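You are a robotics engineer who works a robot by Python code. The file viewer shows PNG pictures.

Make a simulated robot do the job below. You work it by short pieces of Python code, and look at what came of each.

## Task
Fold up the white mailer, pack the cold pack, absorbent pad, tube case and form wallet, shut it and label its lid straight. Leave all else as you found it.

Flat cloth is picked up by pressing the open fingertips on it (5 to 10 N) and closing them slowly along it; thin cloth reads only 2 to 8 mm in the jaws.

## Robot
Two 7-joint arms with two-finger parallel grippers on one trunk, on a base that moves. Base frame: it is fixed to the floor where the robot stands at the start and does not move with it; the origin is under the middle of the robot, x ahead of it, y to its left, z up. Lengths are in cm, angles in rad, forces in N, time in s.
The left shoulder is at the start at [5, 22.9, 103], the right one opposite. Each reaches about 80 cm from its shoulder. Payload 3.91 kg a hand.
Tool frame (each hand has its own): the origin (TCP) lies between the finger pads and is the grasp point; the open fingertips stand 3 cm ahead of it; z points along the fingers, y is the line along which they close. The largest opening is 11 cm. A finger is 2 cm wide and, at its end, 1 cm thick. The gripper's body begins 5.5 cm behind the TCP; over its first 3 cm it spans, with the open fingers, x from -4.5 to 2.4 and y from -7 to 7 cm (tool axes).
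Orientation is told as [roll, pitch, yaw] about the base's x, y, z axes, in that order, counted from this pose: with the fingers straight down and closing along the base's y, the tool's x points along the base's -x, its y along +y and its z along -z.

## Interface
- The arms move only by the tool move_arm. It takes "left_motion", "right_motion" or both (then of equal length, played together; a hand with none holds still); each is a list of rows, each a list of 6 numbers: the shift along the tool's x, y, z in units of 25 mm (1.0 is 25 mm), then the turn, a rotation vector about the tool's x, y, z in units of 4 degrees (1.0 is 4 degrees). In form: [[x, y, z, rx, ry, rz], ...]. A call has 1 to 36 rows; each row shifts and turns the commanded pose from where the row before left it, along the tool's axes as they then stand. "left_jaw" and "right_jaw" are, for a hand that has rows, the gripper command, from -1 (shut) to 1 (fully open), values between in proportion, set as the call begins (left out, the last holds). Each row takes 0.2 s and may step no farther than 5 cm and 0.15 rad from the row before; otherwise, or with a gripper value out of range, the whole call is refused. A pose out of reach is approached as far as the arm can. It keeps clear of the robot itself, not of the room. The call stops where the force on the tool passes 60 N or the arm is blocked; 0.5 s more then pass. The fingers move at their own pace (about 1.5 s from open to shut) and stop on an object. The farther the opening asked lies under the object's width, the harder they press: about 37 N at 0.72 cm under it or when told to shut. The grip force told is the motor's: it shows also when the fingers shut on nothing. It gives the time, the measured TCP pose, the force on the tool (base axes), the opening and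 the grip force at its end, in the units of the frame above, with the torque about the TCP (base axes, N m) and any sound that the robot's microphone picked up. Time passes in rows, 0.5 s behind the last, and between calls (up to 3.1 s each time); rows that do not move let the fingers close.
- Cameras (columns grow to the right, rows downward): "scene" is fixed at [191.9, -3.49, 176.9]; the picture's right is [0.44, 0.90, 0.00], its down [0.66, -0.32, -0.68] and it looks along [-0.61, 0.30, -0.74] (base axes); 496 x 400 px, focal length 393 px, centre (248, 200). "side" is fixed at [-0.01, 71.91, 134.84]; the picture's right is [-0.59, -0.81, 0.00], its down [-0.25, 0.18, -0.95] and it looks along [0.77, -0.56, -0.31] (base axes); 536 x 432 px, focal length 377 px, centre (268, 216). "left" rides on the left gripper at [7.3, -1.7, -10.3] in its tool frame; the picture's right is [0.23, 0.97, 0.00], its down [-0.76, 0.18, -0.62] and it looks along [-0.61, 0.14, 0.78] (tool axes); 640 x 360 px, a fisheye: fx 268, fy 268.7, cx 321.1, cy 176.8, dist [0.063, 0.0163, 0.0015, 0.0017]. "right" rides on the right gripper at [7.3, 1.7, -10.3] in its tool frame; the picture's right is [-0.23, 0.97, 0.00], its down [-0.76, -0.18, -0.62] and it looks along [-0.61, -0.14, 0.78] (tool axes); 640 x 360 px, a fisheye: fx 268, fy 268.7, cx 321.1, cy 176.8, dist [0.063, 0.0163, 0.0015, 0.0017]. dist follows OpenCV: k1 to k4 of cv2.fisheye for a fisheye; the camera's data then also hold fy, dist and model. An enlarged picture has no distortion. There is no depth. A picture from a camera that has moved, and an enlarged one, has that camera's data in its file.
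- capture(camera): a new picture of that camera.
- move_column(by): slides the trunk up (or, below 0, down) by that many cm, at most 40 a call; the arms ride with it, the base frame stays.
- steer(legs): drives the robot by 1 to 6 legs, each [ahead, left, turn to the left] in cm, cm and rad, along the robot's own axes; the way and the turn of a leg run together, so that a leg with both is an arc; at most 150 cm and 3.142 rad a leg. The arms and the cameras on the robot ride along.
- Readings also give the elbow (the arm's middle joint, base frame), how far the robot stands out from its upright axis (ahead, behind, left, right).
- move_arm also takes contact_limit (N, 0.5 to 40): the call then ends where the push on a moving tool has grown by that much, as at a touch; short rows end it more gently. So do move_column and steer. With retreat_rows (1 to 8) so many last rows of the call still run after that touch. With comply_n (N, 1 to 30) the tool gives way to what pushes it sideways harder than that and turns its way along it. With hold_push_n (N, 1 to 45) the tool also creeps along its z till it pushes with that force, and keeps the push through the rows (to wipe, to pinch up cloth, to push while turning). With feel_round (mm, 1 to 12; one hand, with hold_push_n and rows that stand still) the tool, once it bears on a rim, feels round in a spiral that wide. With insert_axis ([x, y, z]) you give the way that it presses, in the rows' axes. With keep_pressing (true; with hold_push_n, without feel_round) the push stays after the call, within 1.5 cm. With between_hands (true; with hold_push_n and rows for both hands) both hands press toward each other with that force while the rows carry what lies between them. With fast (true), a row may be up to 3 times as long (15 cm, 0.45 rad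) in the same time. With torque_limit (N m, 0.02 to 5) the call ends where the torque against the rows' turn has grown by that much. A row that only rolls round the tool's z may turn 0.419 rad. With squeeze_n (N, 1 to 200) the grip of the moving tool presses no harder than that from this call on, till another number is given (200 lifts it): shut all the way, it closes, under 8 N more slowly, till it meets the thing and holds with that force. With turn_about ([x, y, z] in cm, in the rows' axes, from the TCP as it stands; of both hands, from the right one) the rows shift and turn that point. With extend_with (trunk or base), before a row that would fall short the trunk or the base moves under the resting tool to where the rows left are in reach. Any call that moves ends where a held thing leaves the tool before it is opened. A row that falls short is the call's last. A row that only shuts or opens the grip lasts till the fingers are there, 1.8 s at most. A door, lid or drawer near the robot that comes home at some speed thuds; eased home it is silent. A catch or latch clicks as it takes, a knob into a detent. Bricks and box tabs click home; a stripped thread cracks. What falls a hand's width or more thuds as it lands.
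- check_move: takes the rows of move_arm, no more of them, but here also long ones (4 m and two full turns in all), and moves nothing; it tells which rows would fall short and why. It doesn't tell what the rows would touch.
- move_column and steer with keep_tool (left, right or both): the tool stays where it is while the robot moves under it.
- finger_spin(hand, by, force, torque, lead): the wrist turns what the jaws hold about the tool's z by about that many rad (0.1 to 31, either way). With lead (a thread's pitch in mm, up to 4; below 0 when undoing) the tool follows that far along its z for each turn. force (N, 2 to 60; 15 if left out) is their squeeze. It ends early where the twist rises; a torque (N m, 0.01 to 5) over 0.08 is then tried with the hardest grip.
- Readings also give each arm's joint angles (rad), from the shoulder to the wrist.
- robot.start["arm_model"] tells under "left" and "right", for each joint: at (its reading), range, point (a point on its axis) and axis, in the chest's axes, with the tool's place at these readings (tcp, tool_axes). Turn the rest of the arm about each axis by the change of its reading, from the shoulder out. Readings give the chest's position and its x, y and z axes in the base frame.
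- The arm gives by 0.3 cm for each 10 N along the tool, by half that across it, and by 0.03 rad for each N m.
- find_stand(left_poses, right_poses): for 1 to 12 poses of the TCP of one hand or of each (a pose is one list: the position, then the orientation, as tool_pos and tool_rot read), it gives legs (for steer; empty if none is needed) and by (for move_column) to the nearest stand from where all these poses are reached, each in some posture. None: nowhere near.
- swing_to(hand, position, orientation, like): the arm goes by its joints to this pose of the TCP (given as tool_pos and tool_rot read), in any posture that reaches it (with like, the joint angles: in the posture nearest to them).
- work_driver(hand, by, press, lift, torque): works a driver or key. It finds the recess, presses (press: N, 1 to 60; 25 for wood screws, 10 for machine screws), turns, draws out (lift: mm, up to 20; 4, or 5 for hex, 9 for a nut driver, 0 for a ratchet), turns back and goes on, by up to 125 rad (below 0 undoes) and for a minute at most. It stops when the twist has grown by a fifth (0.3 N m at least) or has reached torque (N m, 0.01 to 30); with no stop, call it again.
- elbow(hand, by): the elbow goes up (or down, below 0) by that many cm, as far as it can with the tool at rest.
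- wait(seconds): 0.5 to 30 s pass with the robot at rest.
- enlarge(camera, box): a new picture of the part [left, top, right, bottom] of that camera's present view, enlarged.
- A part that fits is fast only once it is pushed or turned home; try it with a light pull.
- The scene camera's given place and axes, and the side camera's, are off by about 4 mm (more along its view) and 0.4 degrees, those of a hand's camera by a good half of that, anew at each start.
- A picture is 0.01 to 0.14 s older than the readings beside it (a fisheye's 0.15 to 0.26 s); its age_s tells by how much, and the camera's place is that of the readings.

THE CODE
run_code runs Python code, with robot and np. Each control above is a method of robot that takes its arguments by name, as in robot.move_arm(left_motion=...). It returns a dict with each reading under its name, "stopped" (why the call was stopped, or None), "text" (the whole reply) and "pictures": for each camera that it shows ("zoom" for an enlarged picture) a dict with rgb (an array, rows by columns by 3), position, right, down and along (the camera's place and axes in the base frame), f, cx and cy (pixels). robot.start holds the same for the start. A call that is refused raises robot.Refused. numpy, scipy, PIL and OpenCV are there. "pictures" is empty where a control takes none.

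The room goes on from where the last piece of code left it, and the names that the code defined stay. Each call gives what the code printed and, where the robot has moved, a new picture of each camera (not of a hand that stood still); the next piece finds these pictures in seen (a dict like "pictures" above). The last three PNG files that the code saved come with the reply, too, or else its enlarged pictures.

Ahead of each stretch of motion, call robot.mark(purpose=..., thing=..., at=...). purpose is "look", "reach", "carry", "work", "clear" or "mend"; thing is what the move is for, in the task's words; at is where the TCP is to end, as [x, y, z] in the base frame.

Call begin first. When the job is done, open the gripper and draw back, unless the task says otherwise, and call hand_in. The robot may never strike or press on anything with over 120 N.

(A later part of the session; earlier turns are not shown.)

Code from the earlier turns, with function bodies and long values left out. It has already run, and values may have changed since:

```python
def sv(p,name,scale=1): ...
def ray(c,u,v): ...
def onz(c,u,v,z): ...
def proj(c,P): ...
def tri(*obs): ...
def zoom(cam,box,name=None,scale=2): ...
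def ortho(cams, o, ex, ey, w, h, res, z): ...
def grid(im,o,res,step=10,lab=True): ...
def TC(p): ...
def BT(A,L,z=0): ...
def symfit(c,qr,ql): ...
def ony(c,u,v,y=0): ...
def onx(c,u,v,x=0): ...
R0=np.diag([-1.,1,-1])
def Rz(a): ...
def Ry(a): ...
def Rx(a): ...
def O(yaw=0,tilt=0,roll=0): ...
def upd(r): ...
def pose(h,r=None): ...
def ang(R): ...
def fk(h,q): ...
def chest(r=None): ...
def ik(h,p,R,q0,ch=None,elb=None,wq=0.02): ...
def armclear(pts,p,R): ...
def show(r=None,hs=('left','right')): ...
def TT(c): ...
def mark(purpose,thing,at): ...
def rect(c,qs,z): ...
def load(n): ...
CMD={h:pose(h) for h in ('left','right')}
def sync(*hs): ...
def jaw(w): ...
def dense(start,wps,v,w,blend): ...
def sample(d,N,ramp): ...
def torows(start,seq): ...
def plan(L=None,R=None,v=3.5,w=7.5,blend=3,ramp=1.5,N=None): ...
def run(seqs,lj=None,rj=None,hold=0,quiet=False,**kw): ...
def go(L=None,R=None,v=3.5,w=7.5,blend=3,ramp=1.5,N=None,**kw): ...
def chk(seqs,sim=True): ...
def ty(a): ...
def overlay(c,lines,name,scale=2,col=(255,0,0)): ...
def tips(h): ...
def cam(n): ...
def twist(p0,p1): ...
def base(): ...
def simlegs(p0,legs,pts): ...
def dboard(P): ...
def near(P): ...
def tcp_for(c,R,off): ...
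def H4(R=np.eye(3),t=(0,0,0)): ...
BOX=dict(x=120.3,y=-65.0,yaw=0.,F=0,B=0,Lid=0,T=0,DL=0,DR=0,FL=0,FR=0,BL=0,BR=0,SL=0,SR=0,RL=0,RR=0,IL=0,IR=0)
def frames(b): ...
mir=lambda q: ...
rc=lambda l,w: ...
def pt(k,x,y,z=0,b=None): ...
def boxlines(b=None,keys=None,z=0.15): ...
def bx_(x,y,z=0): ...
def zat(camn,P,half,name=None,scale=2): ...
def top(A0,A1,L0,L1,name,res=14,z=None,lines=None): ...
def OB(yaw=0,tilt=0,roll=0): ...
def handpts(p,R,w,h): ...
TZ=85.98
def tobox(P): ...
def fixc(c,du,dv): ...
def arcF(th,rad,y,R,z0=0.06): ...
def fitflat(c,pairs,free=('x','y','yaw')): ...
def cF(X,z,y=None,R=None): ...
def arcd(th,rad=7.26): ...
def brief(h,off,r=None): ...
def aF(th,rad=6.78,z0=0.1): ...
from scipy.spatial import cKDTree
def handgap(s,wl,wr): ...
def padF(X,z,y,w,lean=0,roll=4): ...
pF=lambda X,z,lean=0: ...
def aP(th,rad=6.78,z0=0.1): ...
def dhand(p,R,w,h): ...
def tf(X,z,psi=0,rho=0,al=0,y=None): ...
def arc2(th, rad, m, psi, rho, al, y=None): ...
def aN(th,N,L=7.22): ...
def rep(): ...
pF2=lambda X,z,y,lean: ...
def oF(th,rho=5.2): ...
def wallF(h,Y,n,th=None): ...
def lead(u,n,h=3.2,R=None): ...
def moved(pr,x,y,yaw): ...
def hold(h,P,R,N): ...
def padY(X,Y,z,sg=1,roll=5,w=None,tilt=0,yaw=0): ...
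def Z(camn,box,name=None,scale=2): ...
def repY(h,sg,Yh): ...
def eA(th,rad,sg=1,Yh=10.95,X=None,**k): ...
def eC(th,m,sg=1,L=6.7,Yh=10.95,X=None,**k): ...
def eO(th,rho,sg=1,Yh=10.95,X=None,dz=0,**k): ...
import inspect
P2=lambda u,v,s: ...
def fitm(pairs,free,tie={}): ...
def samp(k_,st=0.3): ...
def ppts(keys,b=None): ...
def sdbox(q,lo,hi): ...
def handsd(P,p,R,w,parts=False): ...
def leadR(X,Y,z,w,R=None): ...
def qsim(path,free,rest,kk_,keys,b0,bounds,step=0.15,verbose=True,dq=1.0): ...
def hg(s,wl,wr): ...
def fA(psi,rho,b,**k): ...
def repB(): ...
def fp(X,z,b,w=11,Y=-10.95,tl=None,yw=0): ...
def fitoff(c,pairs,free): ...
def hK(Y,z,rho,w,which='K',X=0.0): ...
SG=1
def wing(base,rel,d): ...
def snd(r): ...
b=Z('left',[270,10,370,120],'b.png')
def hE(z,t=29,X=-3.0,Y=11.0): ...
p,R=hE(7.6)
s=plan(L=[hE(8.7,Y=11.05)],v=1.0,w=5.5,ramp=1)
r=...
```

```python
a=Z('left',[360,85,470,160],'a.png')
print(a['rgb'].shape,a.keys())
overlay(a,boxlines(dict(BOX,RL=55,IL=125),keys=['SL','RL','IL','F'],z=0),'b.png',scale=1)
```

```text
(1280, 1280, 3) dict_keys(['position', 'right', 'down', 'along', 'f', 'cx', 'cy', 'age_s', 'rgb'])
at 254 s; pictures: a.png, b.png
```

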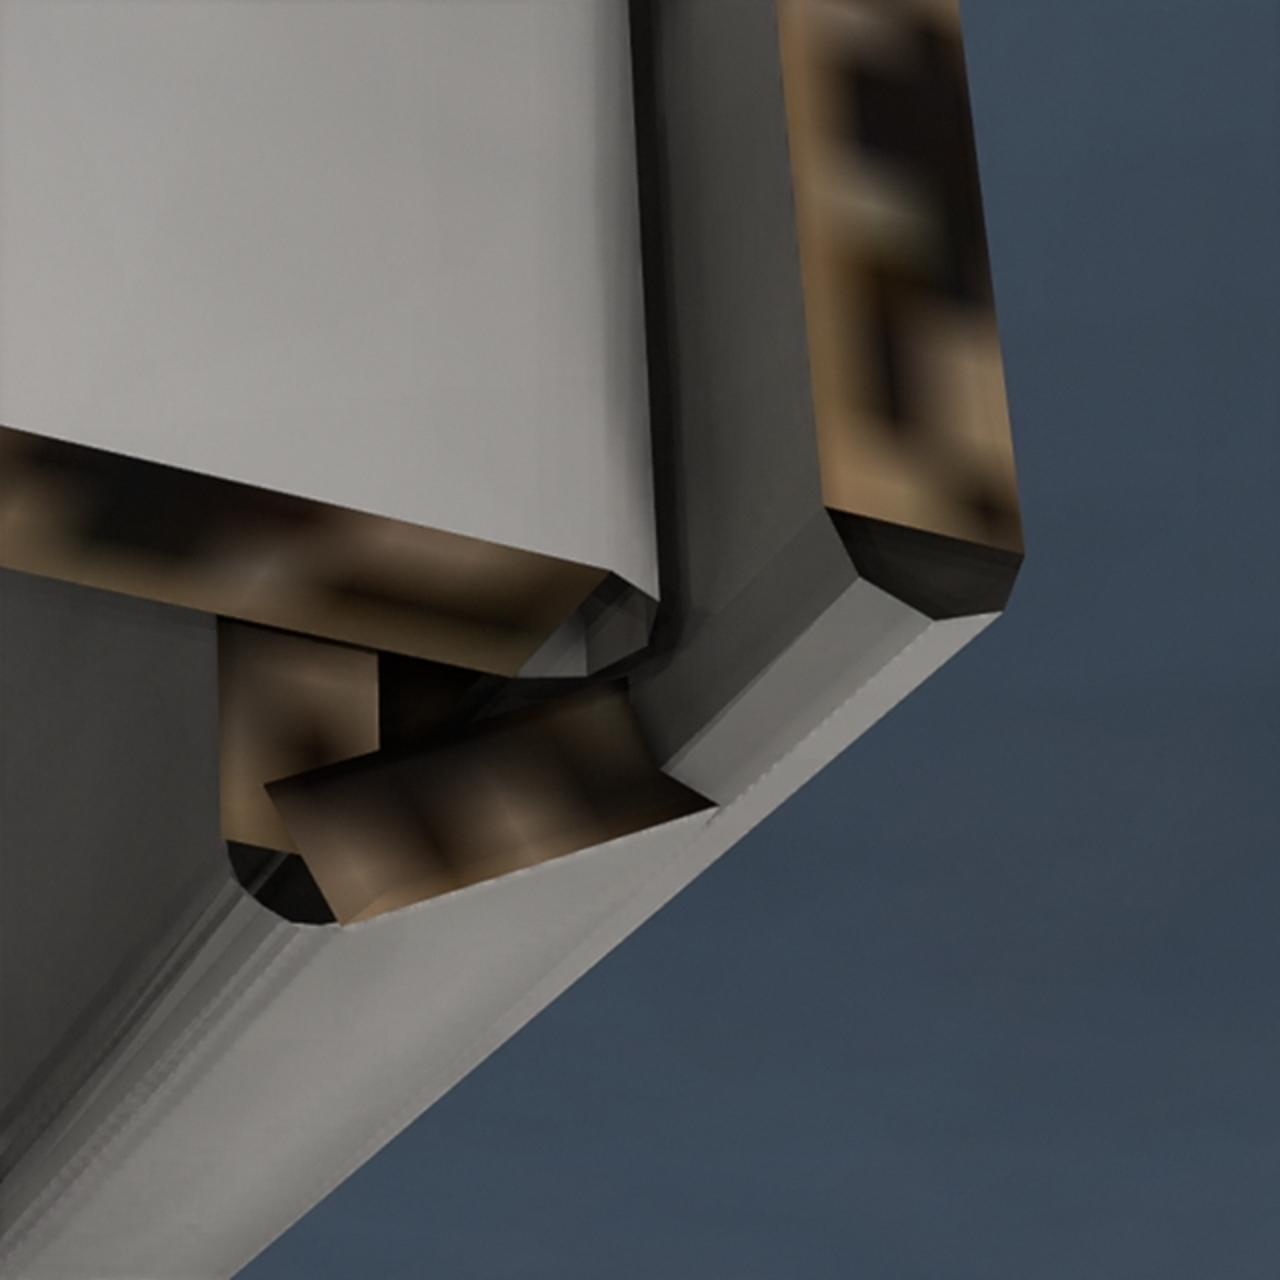

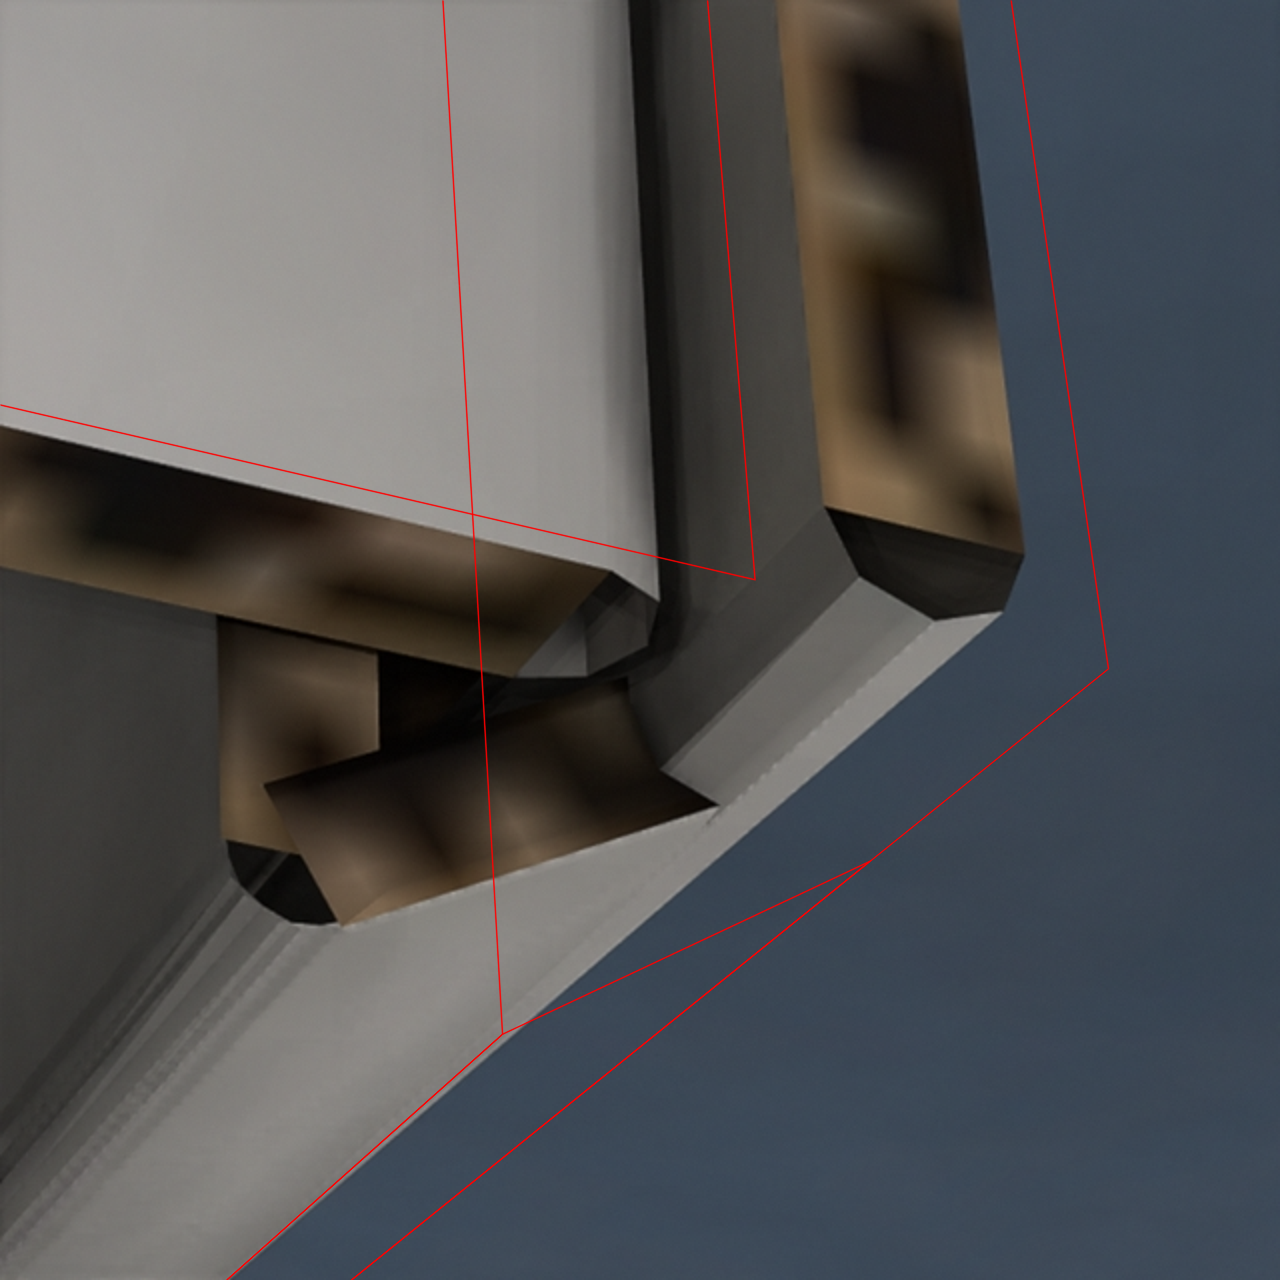

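```python
mark('work','white mailer: left inner wall',hE(7.45)[0])
r=run({'left':[hE(z,Y=11.05) for z in (6.5,6.3,6.1)]},lj=0,squeeze_n=9,hold=2,quiet=True);brief('left',[2.4,0,-5.5]);print(snd(r),r['left_grip_force'])
repB()
a=Z('left',[360,85,470,160],'a.png')
```

```text
left at [-2.92 11.03  7.62] cmd [-3.   11.05  6.1 ] F [-4.8   5.31 30.4 ] M [0.16 0.82 0.06] w 0.91  []
[] 9.6
 far [  2.9  -10.83   6.91] near [ -3.33 -10.51   6.93] psi 122.1 rad 7.98 N 20.8 T 11.3 F [-1.46 -1.17 23.6 ] M [-0.04  0.44  0.01] w 6.24
at 255 s; pictures: scene, side, a.png
```

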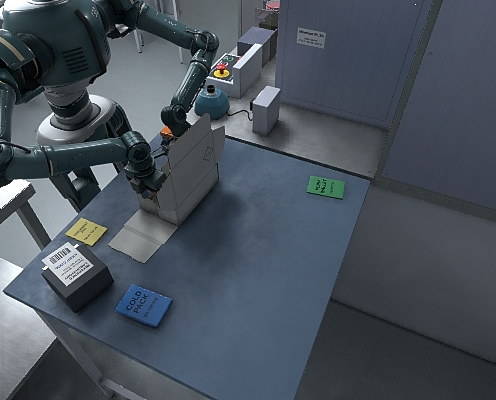

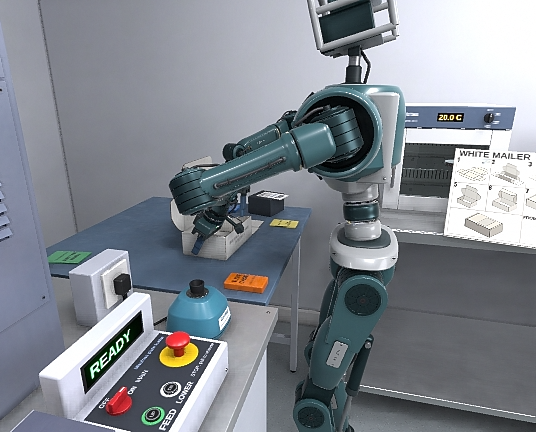

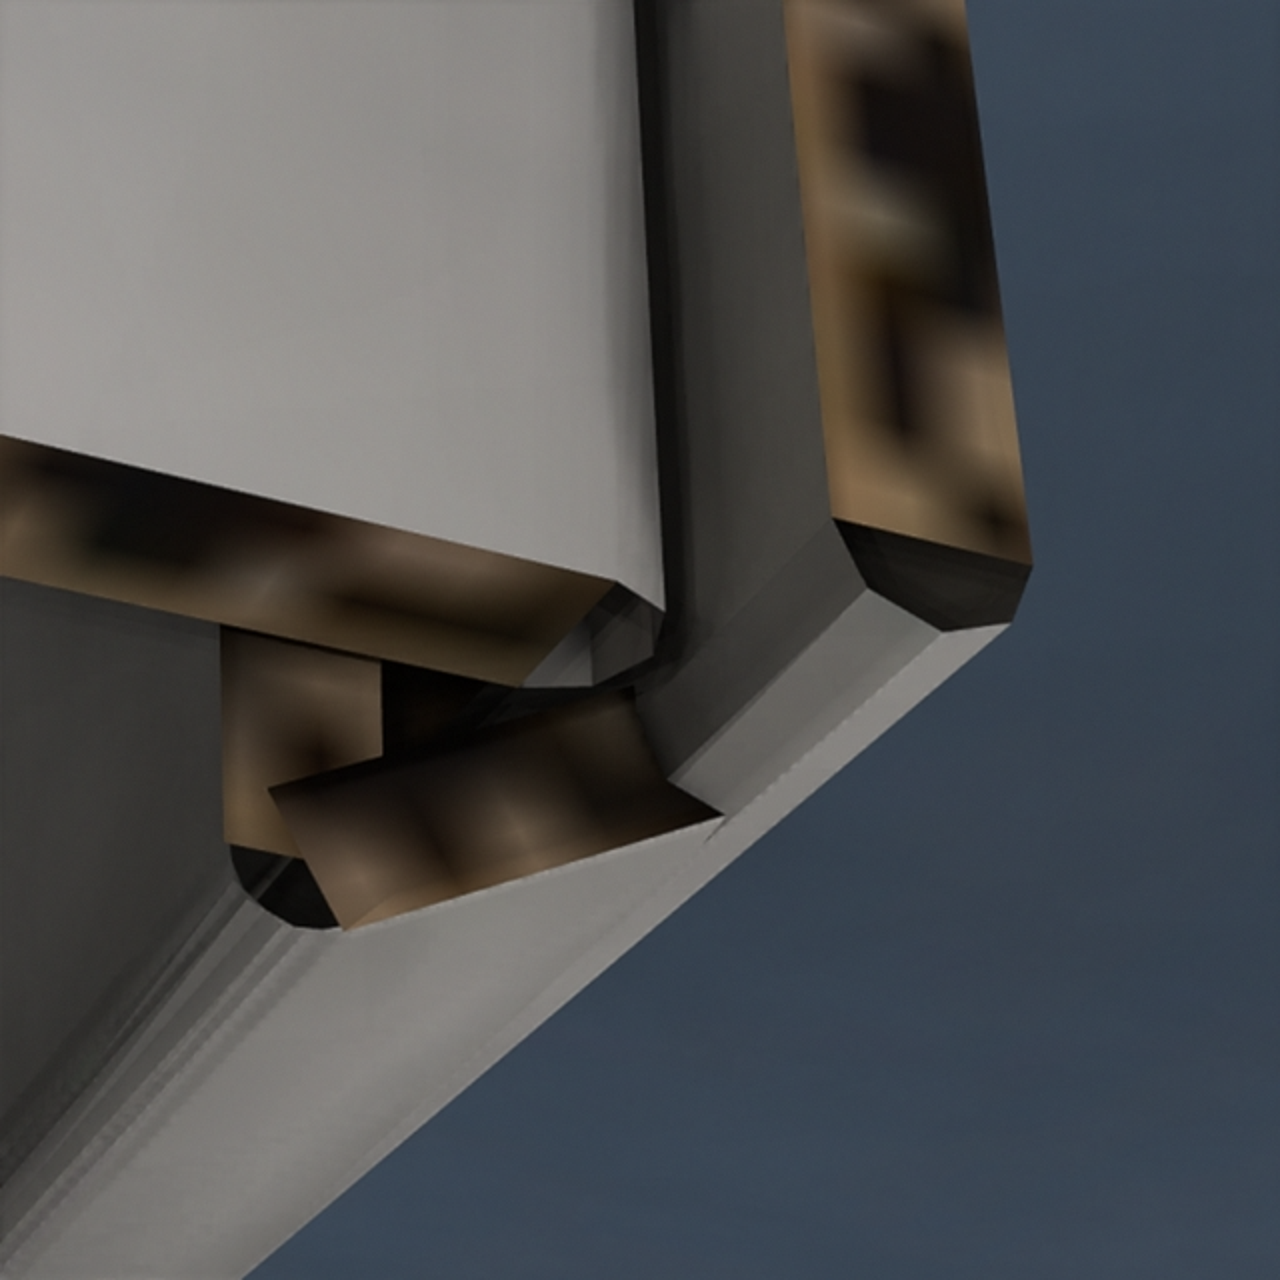

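```python
def bright(c,g=2.2):
    c=dict(c);c['rgb']=(255*(c['rgb']/255.)**(1/g)).astype(np.uint8);return c
a=Z('left',[275,85,345,150]);sv(bright(a),'a.png',0.8)
b2=Z('right',[335,55,425,125]);sv(bright(b2,1.4),'b.png',0.9)
c3=zat('scene',bx_(0,-25,0),40,'c.png')
```

```text
at 255 s; pictures: a.png, b.png, c.png
```

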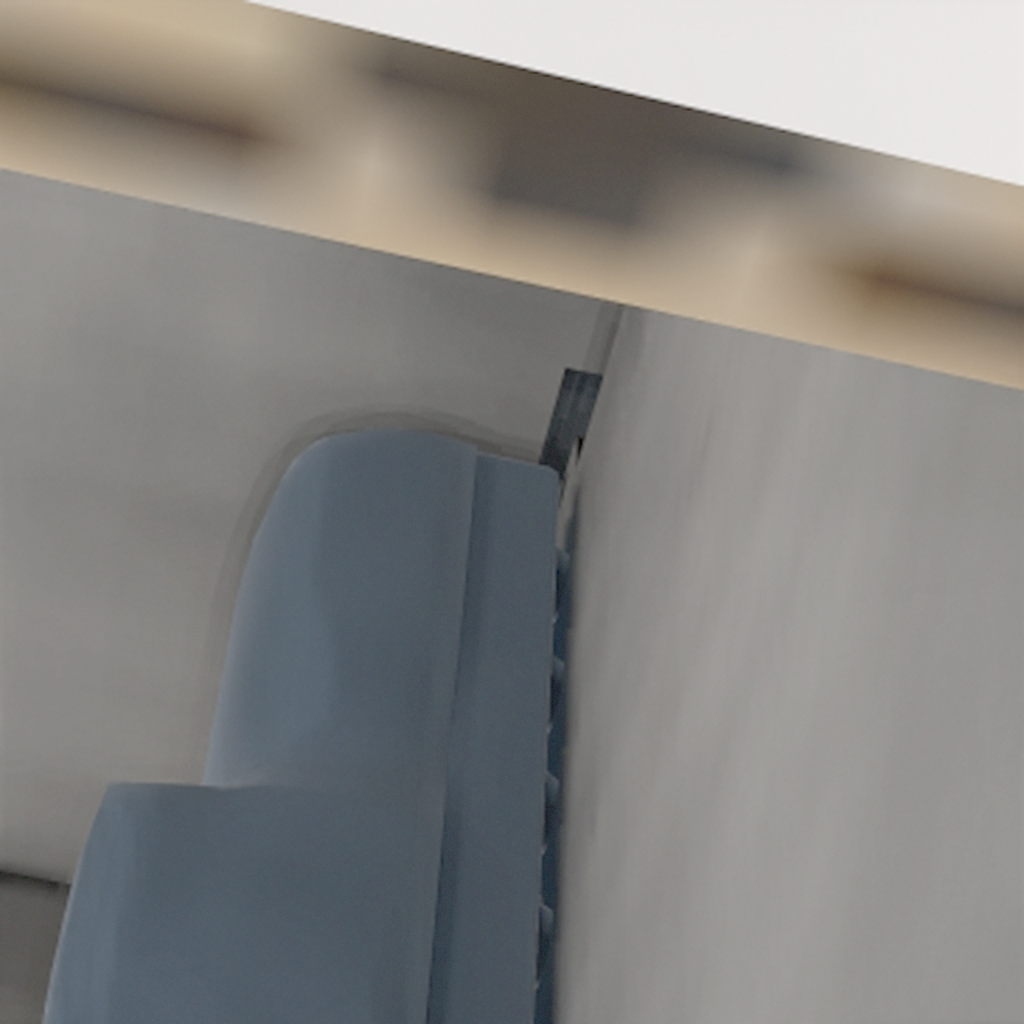

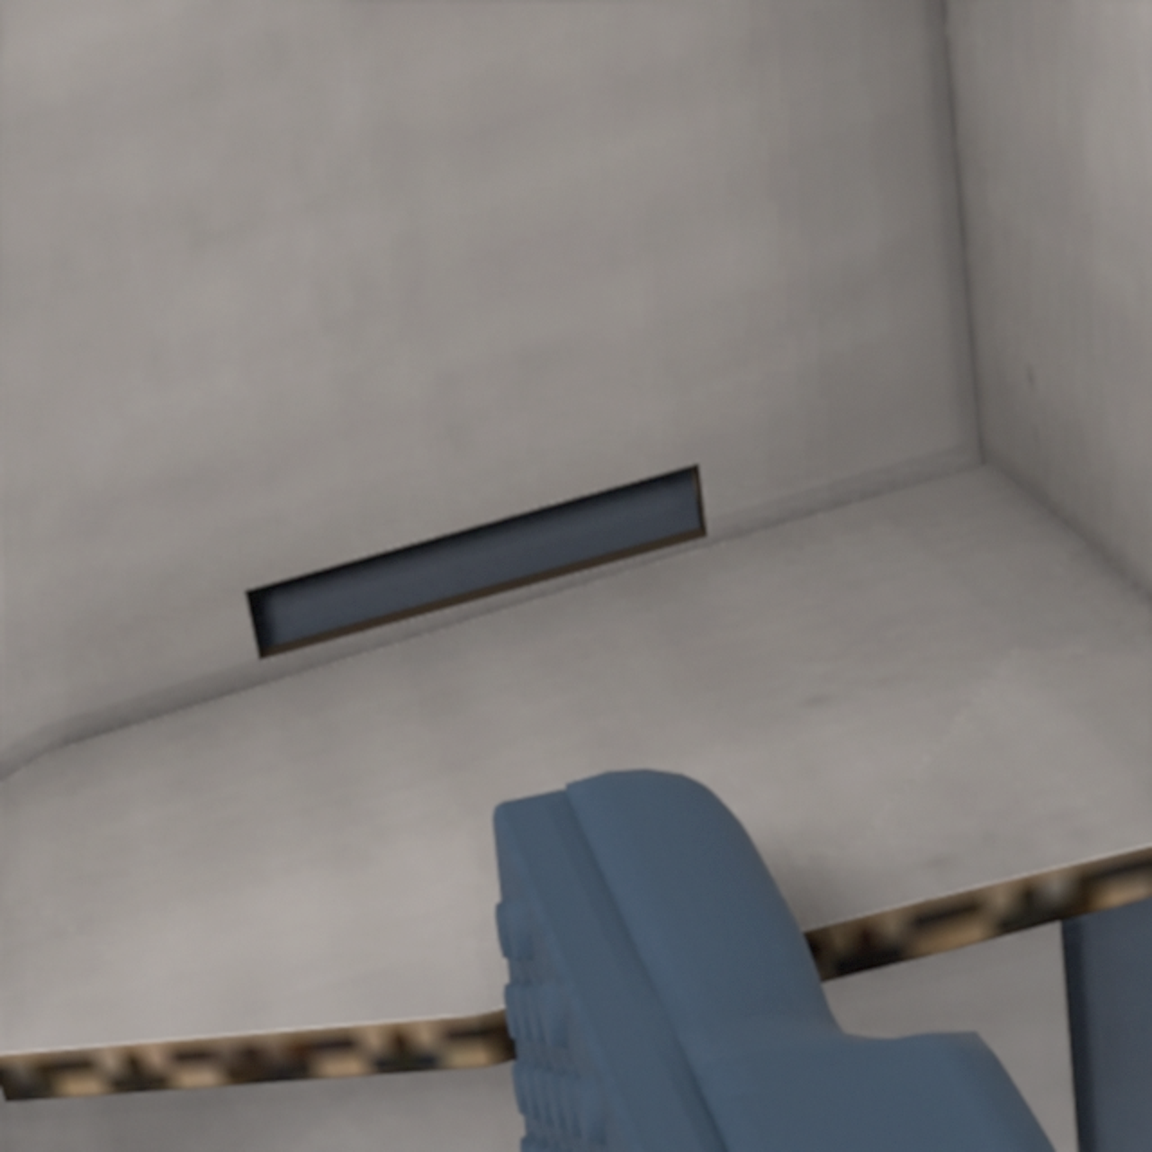

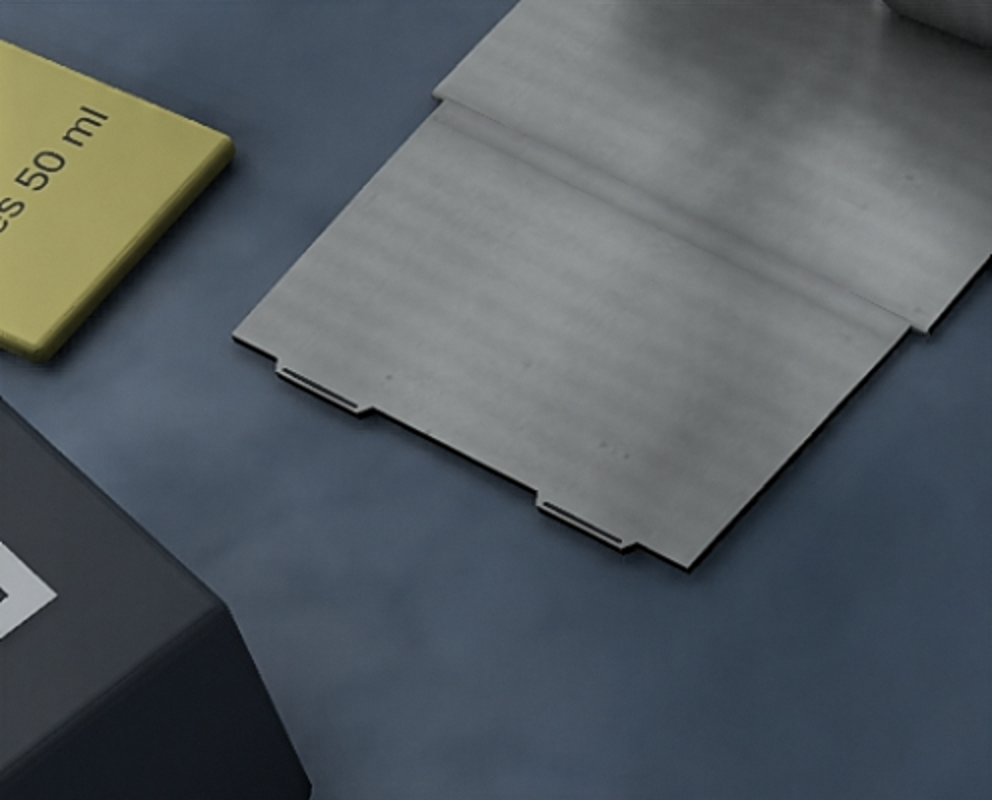

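```python
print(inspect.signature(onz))
for nm,(u,v) in dict(s1=(247,592),s2=(698,464),s3=(707,535),s4=(260,659),corner=(984,463),earfoot=(707,546),earfoot2=(260,690)).items():
    print(nm,tobox(onz(b2,u/0.9,v/0.9,TZ+0.3)))
for nm,(u,v) in dict(slot_in=(567,368),slot_at_wall=(602,375),slot_in2=(540,462),wallfoot=(625,305)).items():
    print(nm,tobox(onz(a,u/0.8,v/0.8,TZ+0.3)))
print(tobox(a['position']))
c4=zat('scene',bx_(3.8,-26.2,0),10,None);sv(bright(c4,1.5),'c.png',1)
```

```text
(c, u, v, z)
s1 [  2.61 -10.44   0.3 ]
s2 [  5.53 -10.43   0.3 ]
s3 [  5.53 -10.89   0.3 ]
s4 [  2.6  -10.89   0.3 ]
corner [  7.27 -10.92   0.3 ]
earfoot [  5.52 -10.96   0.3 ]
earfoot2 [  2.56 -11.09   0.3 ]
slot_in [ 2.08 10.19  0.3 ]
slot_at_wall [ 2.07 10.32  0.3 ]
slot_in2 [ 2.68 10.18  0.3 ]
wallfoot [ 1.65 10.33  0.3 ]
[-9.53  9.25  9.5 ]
at 255 s; pictures: c.png
```

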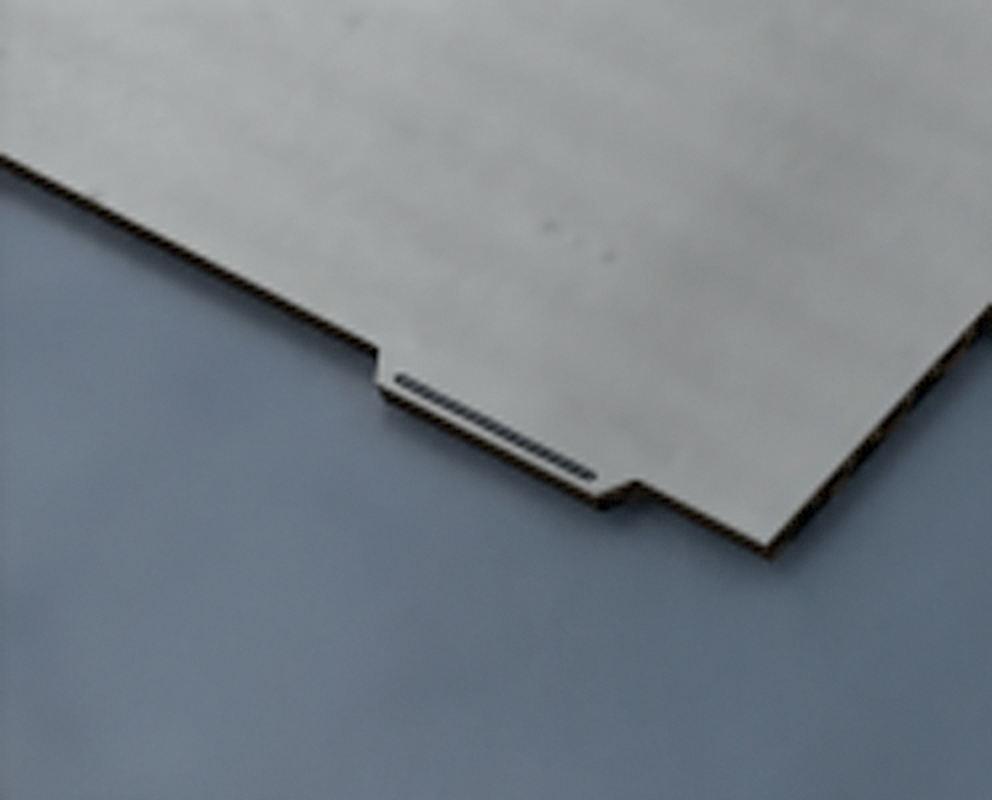

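```python
a2=Z('left',[303,103,325,130]);im=a2['rgb'].astype(float);im=np.clip(im*4.0,0,255).astype(np.uint8);sv(im,'a.png',0.9)
im=np.clip(b['rgb'].astype(float)*4,0,255).astype(np.uint8)[150:950,500:950];sv(im,'b.png',1.4)
```

```text
at 255 s; pictures: a.png, b.png
```

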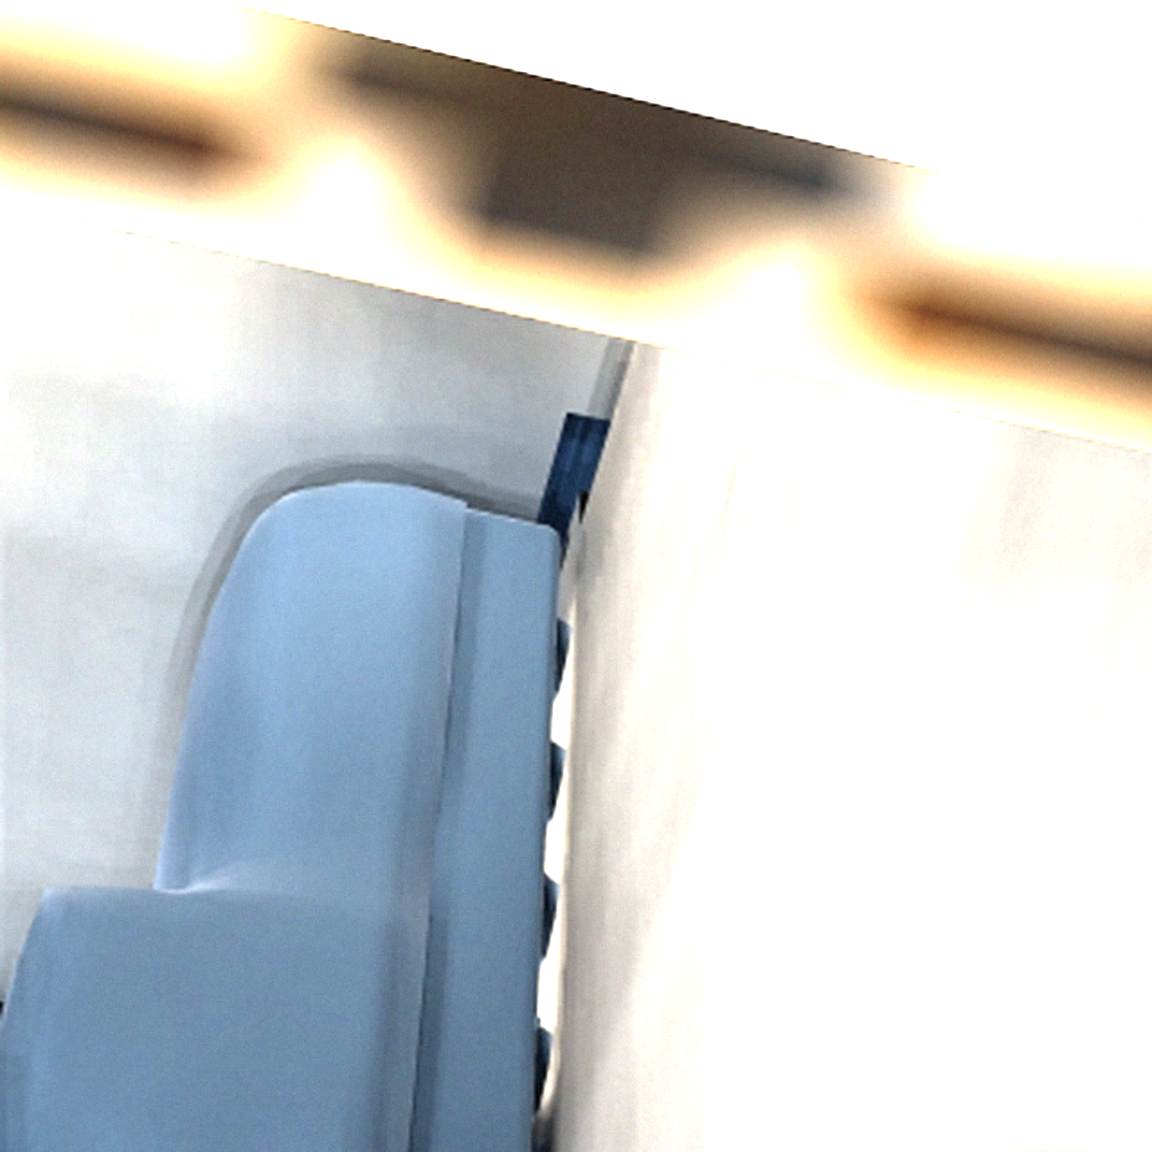

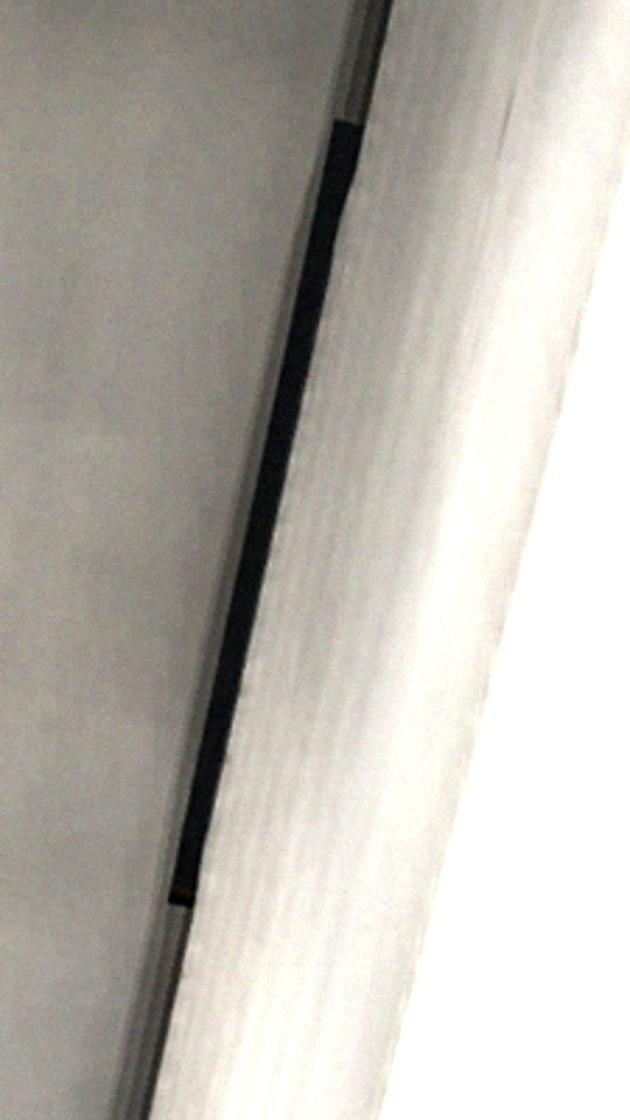

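```python
r=run({'left':[hE(z,X=-3-0.35*f,Y=11.05+0.45*f) for z,f in ((5.9,.3),(5.7,.6),(5.5,.85),(5.3,1))]},hold=2,quiet=True);brief('left',[2.4,0,-5.5]);print(snd(r),r['left_grip_force'])
repB()
a=Z('left',[360,85,470,160]);sv(a,'a.png',0.7)
a2=Z('left',[303,103,325,130]);im=a2['rgb'].astype(float);im=np.clip(im*2.6,0,255).astype(np.uint8);sv(im,'b.png',0.7)
```

```text
left at [-2.87 11.03  7.41] cmd [-3.35 11.5   5.3 ] F [ 5.28 -2.94 40.1 ] M [0.43 1.34 0.37] w 0.93  []
[] 10.7
 far [  2.91 -10.83   6.91] near [ -3.32 -10.51   6.92] psi 122.1 rad 7.98 N 21.3 T 10.3 F [-2.55  0.73 23.5 ] M [ 0.04  0.38 -0.02] w 6.24
at 256 s; pictures: scene, side, a.png, b.png
```

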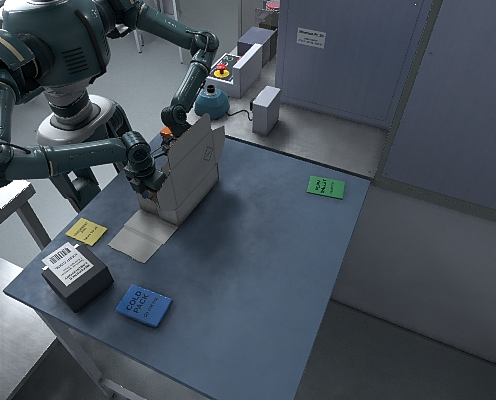

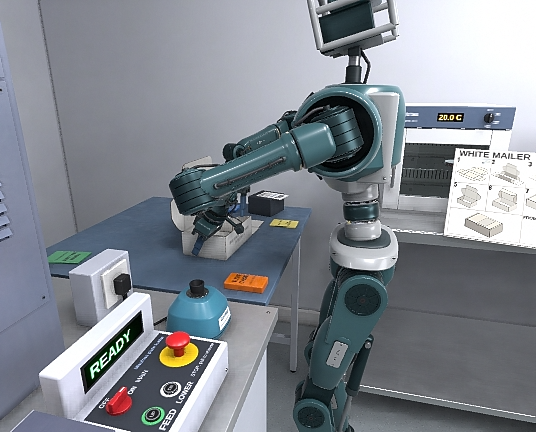

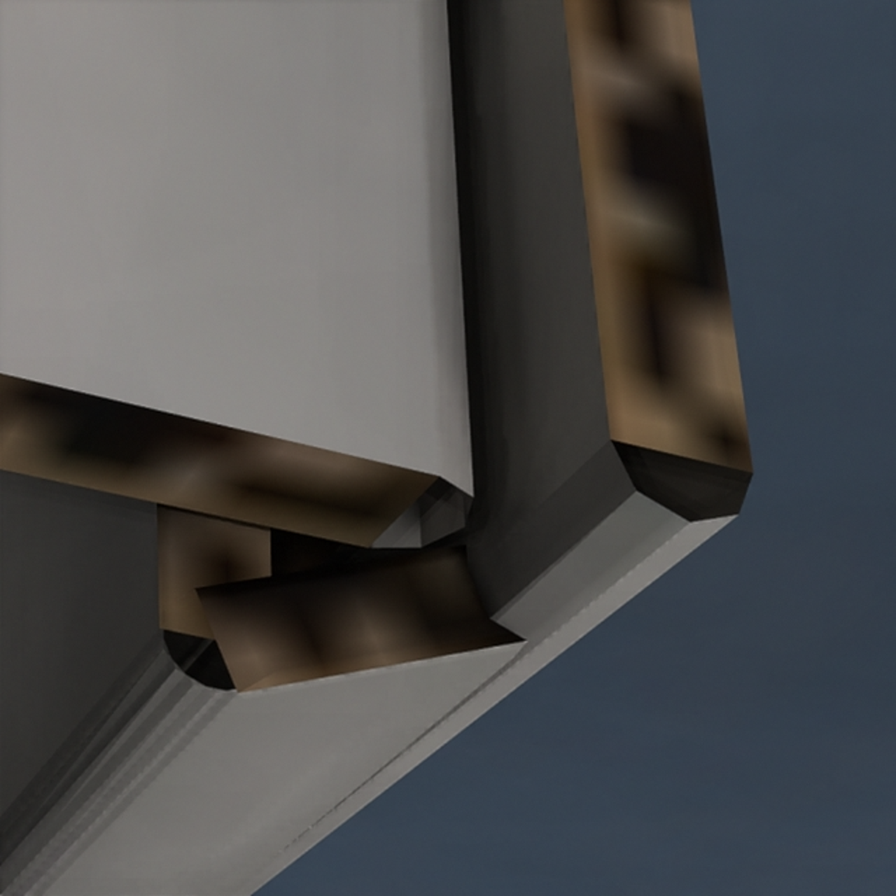

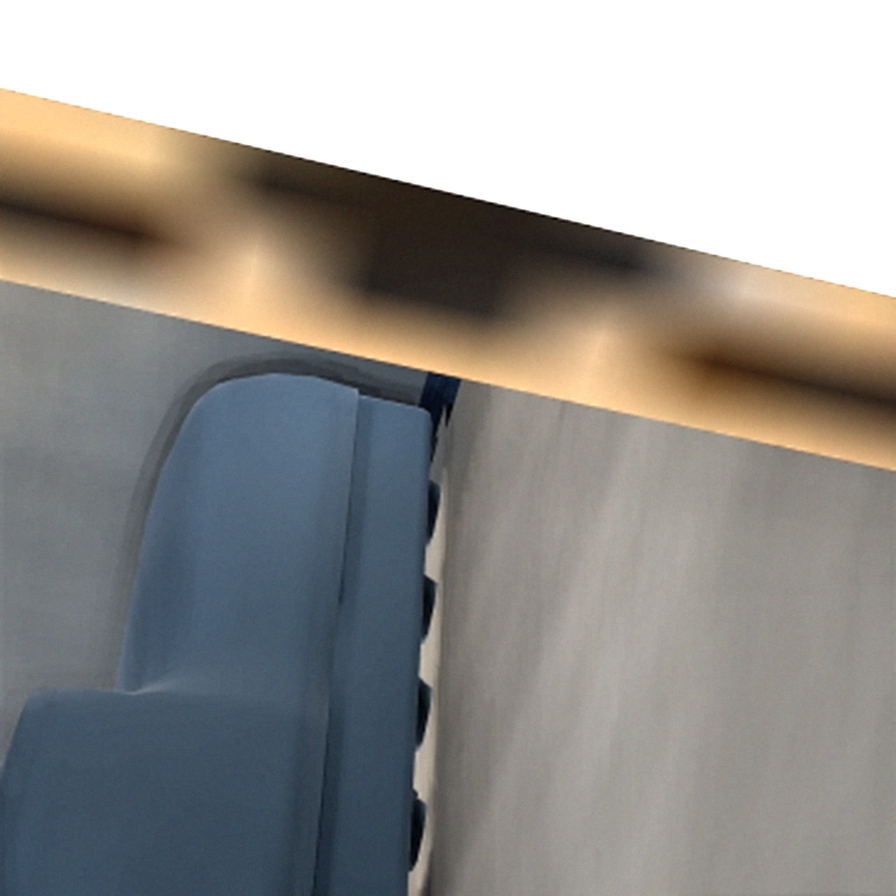

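```python
r=run({'left':[hE(5.2,X=-3.15,Y=11.42)]},lj=0,squeeze_n=3,hold=3,quiet=True);brief('left',[2.4,0,-5.5]);print(r['text'])
a=Z('left',[360,85,470,160]);sv(a,'a.png',0.7)
a2=Z('left',[303,103,325,130]);im=a2['rgb'].astype(float);im=np.clip(im*2.6,0,255).astype(np.uint8);sv(im,'b.png',0.7)
```

```text
left at [-2.94 10.95  7.44] cmd [-3.15 11.42  5.2 ] F [ 0.91 -0.28 39.6 ] M [0.26 1.49 0.3 ] w 0.97  []
time_s: 256.9
left_tool_pos: [99.73, 24.83, 89.65]
left_tool_rot: [-0.006, -0.479, 0.628]
left_ft_force: [0.9, 0.3, 39.6]
left_mean force: [1.0, 0.48, 40.37]
left_torque: [-0.66, 1.36, 0.3]
left_grip_width: 0.97
left_grip_force: 4.5
left_joint angles: [1.182, 0.312, -1.777, 1.709, -2.487, 1.265, -1.593]
left_elbow: [71.12, 38.94, 114.8]
right_tool_pos: [110.96, 5.9, 95.89]
right_tool_rot: [-0.003, 0.108, -1.0]
right_ft_force: [-1.2, -0.9, 22.7]
right_mean force: [-1.25, -0.82, 22.75]
right_torque: [-0.26, 0.32, 0.02]
right_grip_width: 6.24
right_grip_force: 2.5
right_joint angles: [1.4, 0.918, -1.747, 1.906, -1.726, 1.218, -0.426]
right_elbow: [115.43, -24.53, 122.78]
left joints allow a turn about the tool's z of: [2.094, -4.887]
trunk travel left (down, up): [-48.4, 1.9]
robot x, y, heading: [66.12, -5.53, 0.703]
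stands out: [47.5, 29.5, 36.5, 52.8]
chest position: [65.73, -5.65, 126.48]
chest axes: [[0.7601, 0.6498, 0.0044], [-0.6498, 0.7601, -0.0006], [-0.0037, -0.0023, 1.0]]
stops so far: 2
at 257 s; pictures: scene, side, a.png, b.png
```

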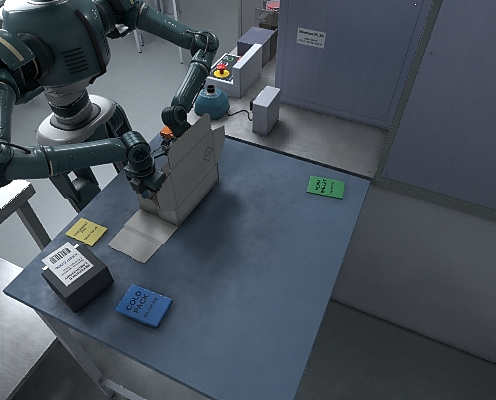

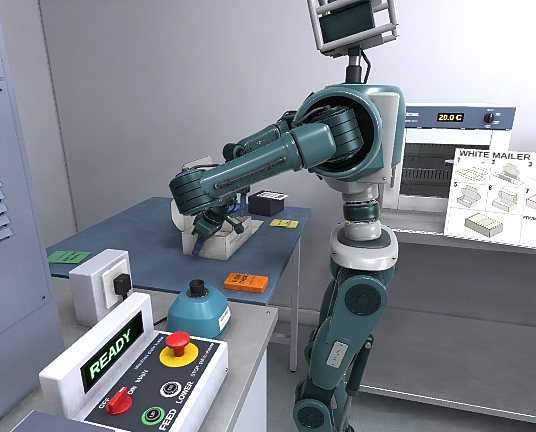

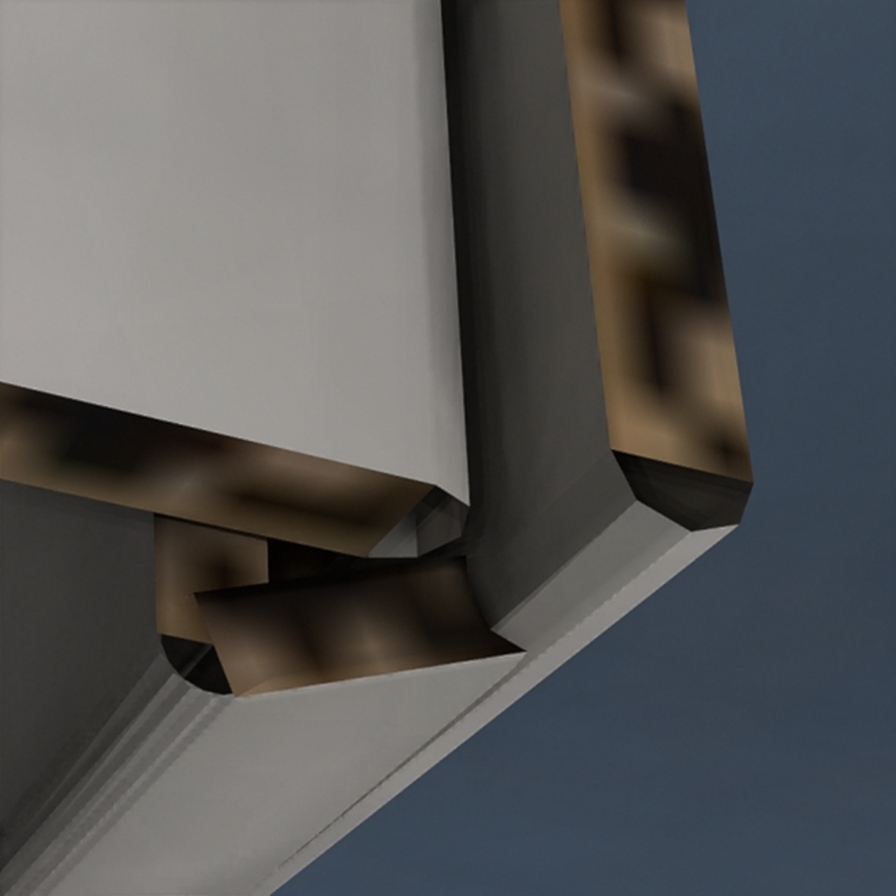

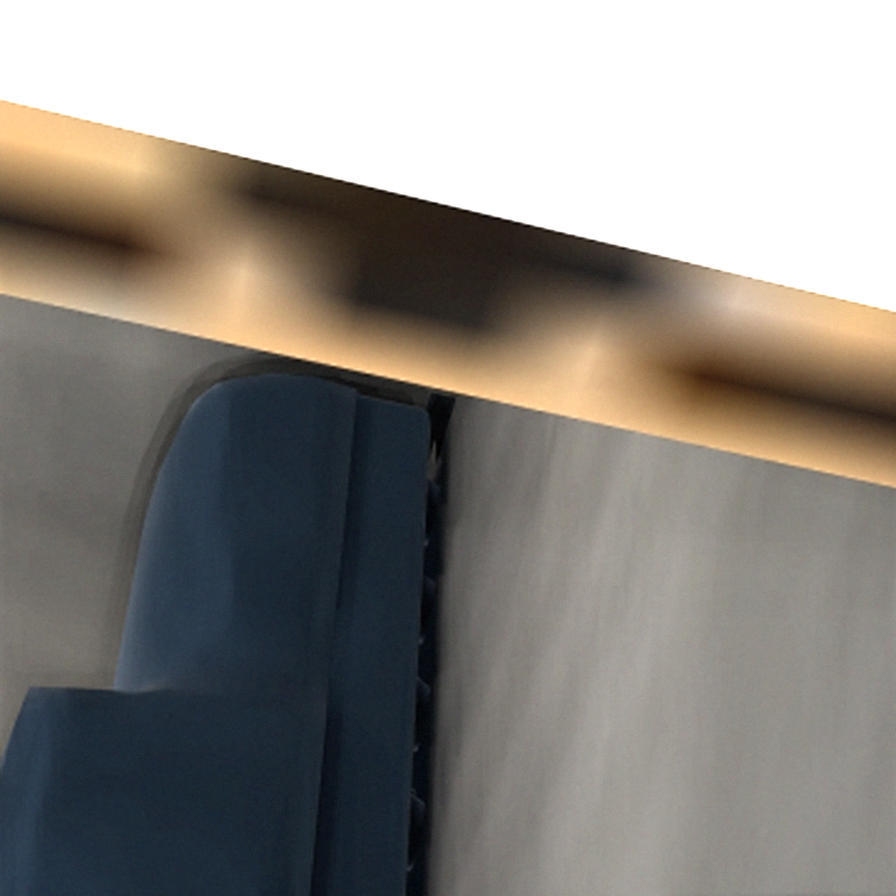

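```python
b2=Z('right',[195,135,250,185]);sv(bright(b2,1.4),'a.png',0.8)
c4=zat('scene',bx_(-6,-11,7),12,None);sv(bright(c4,1.5),'b.png',1)
c5=zat('side',bx_(-6,-11,7),14,None);sv(c5,'c.png',1)
```

```text
at 257 s; pictures: a.png, b.png, c.png
```

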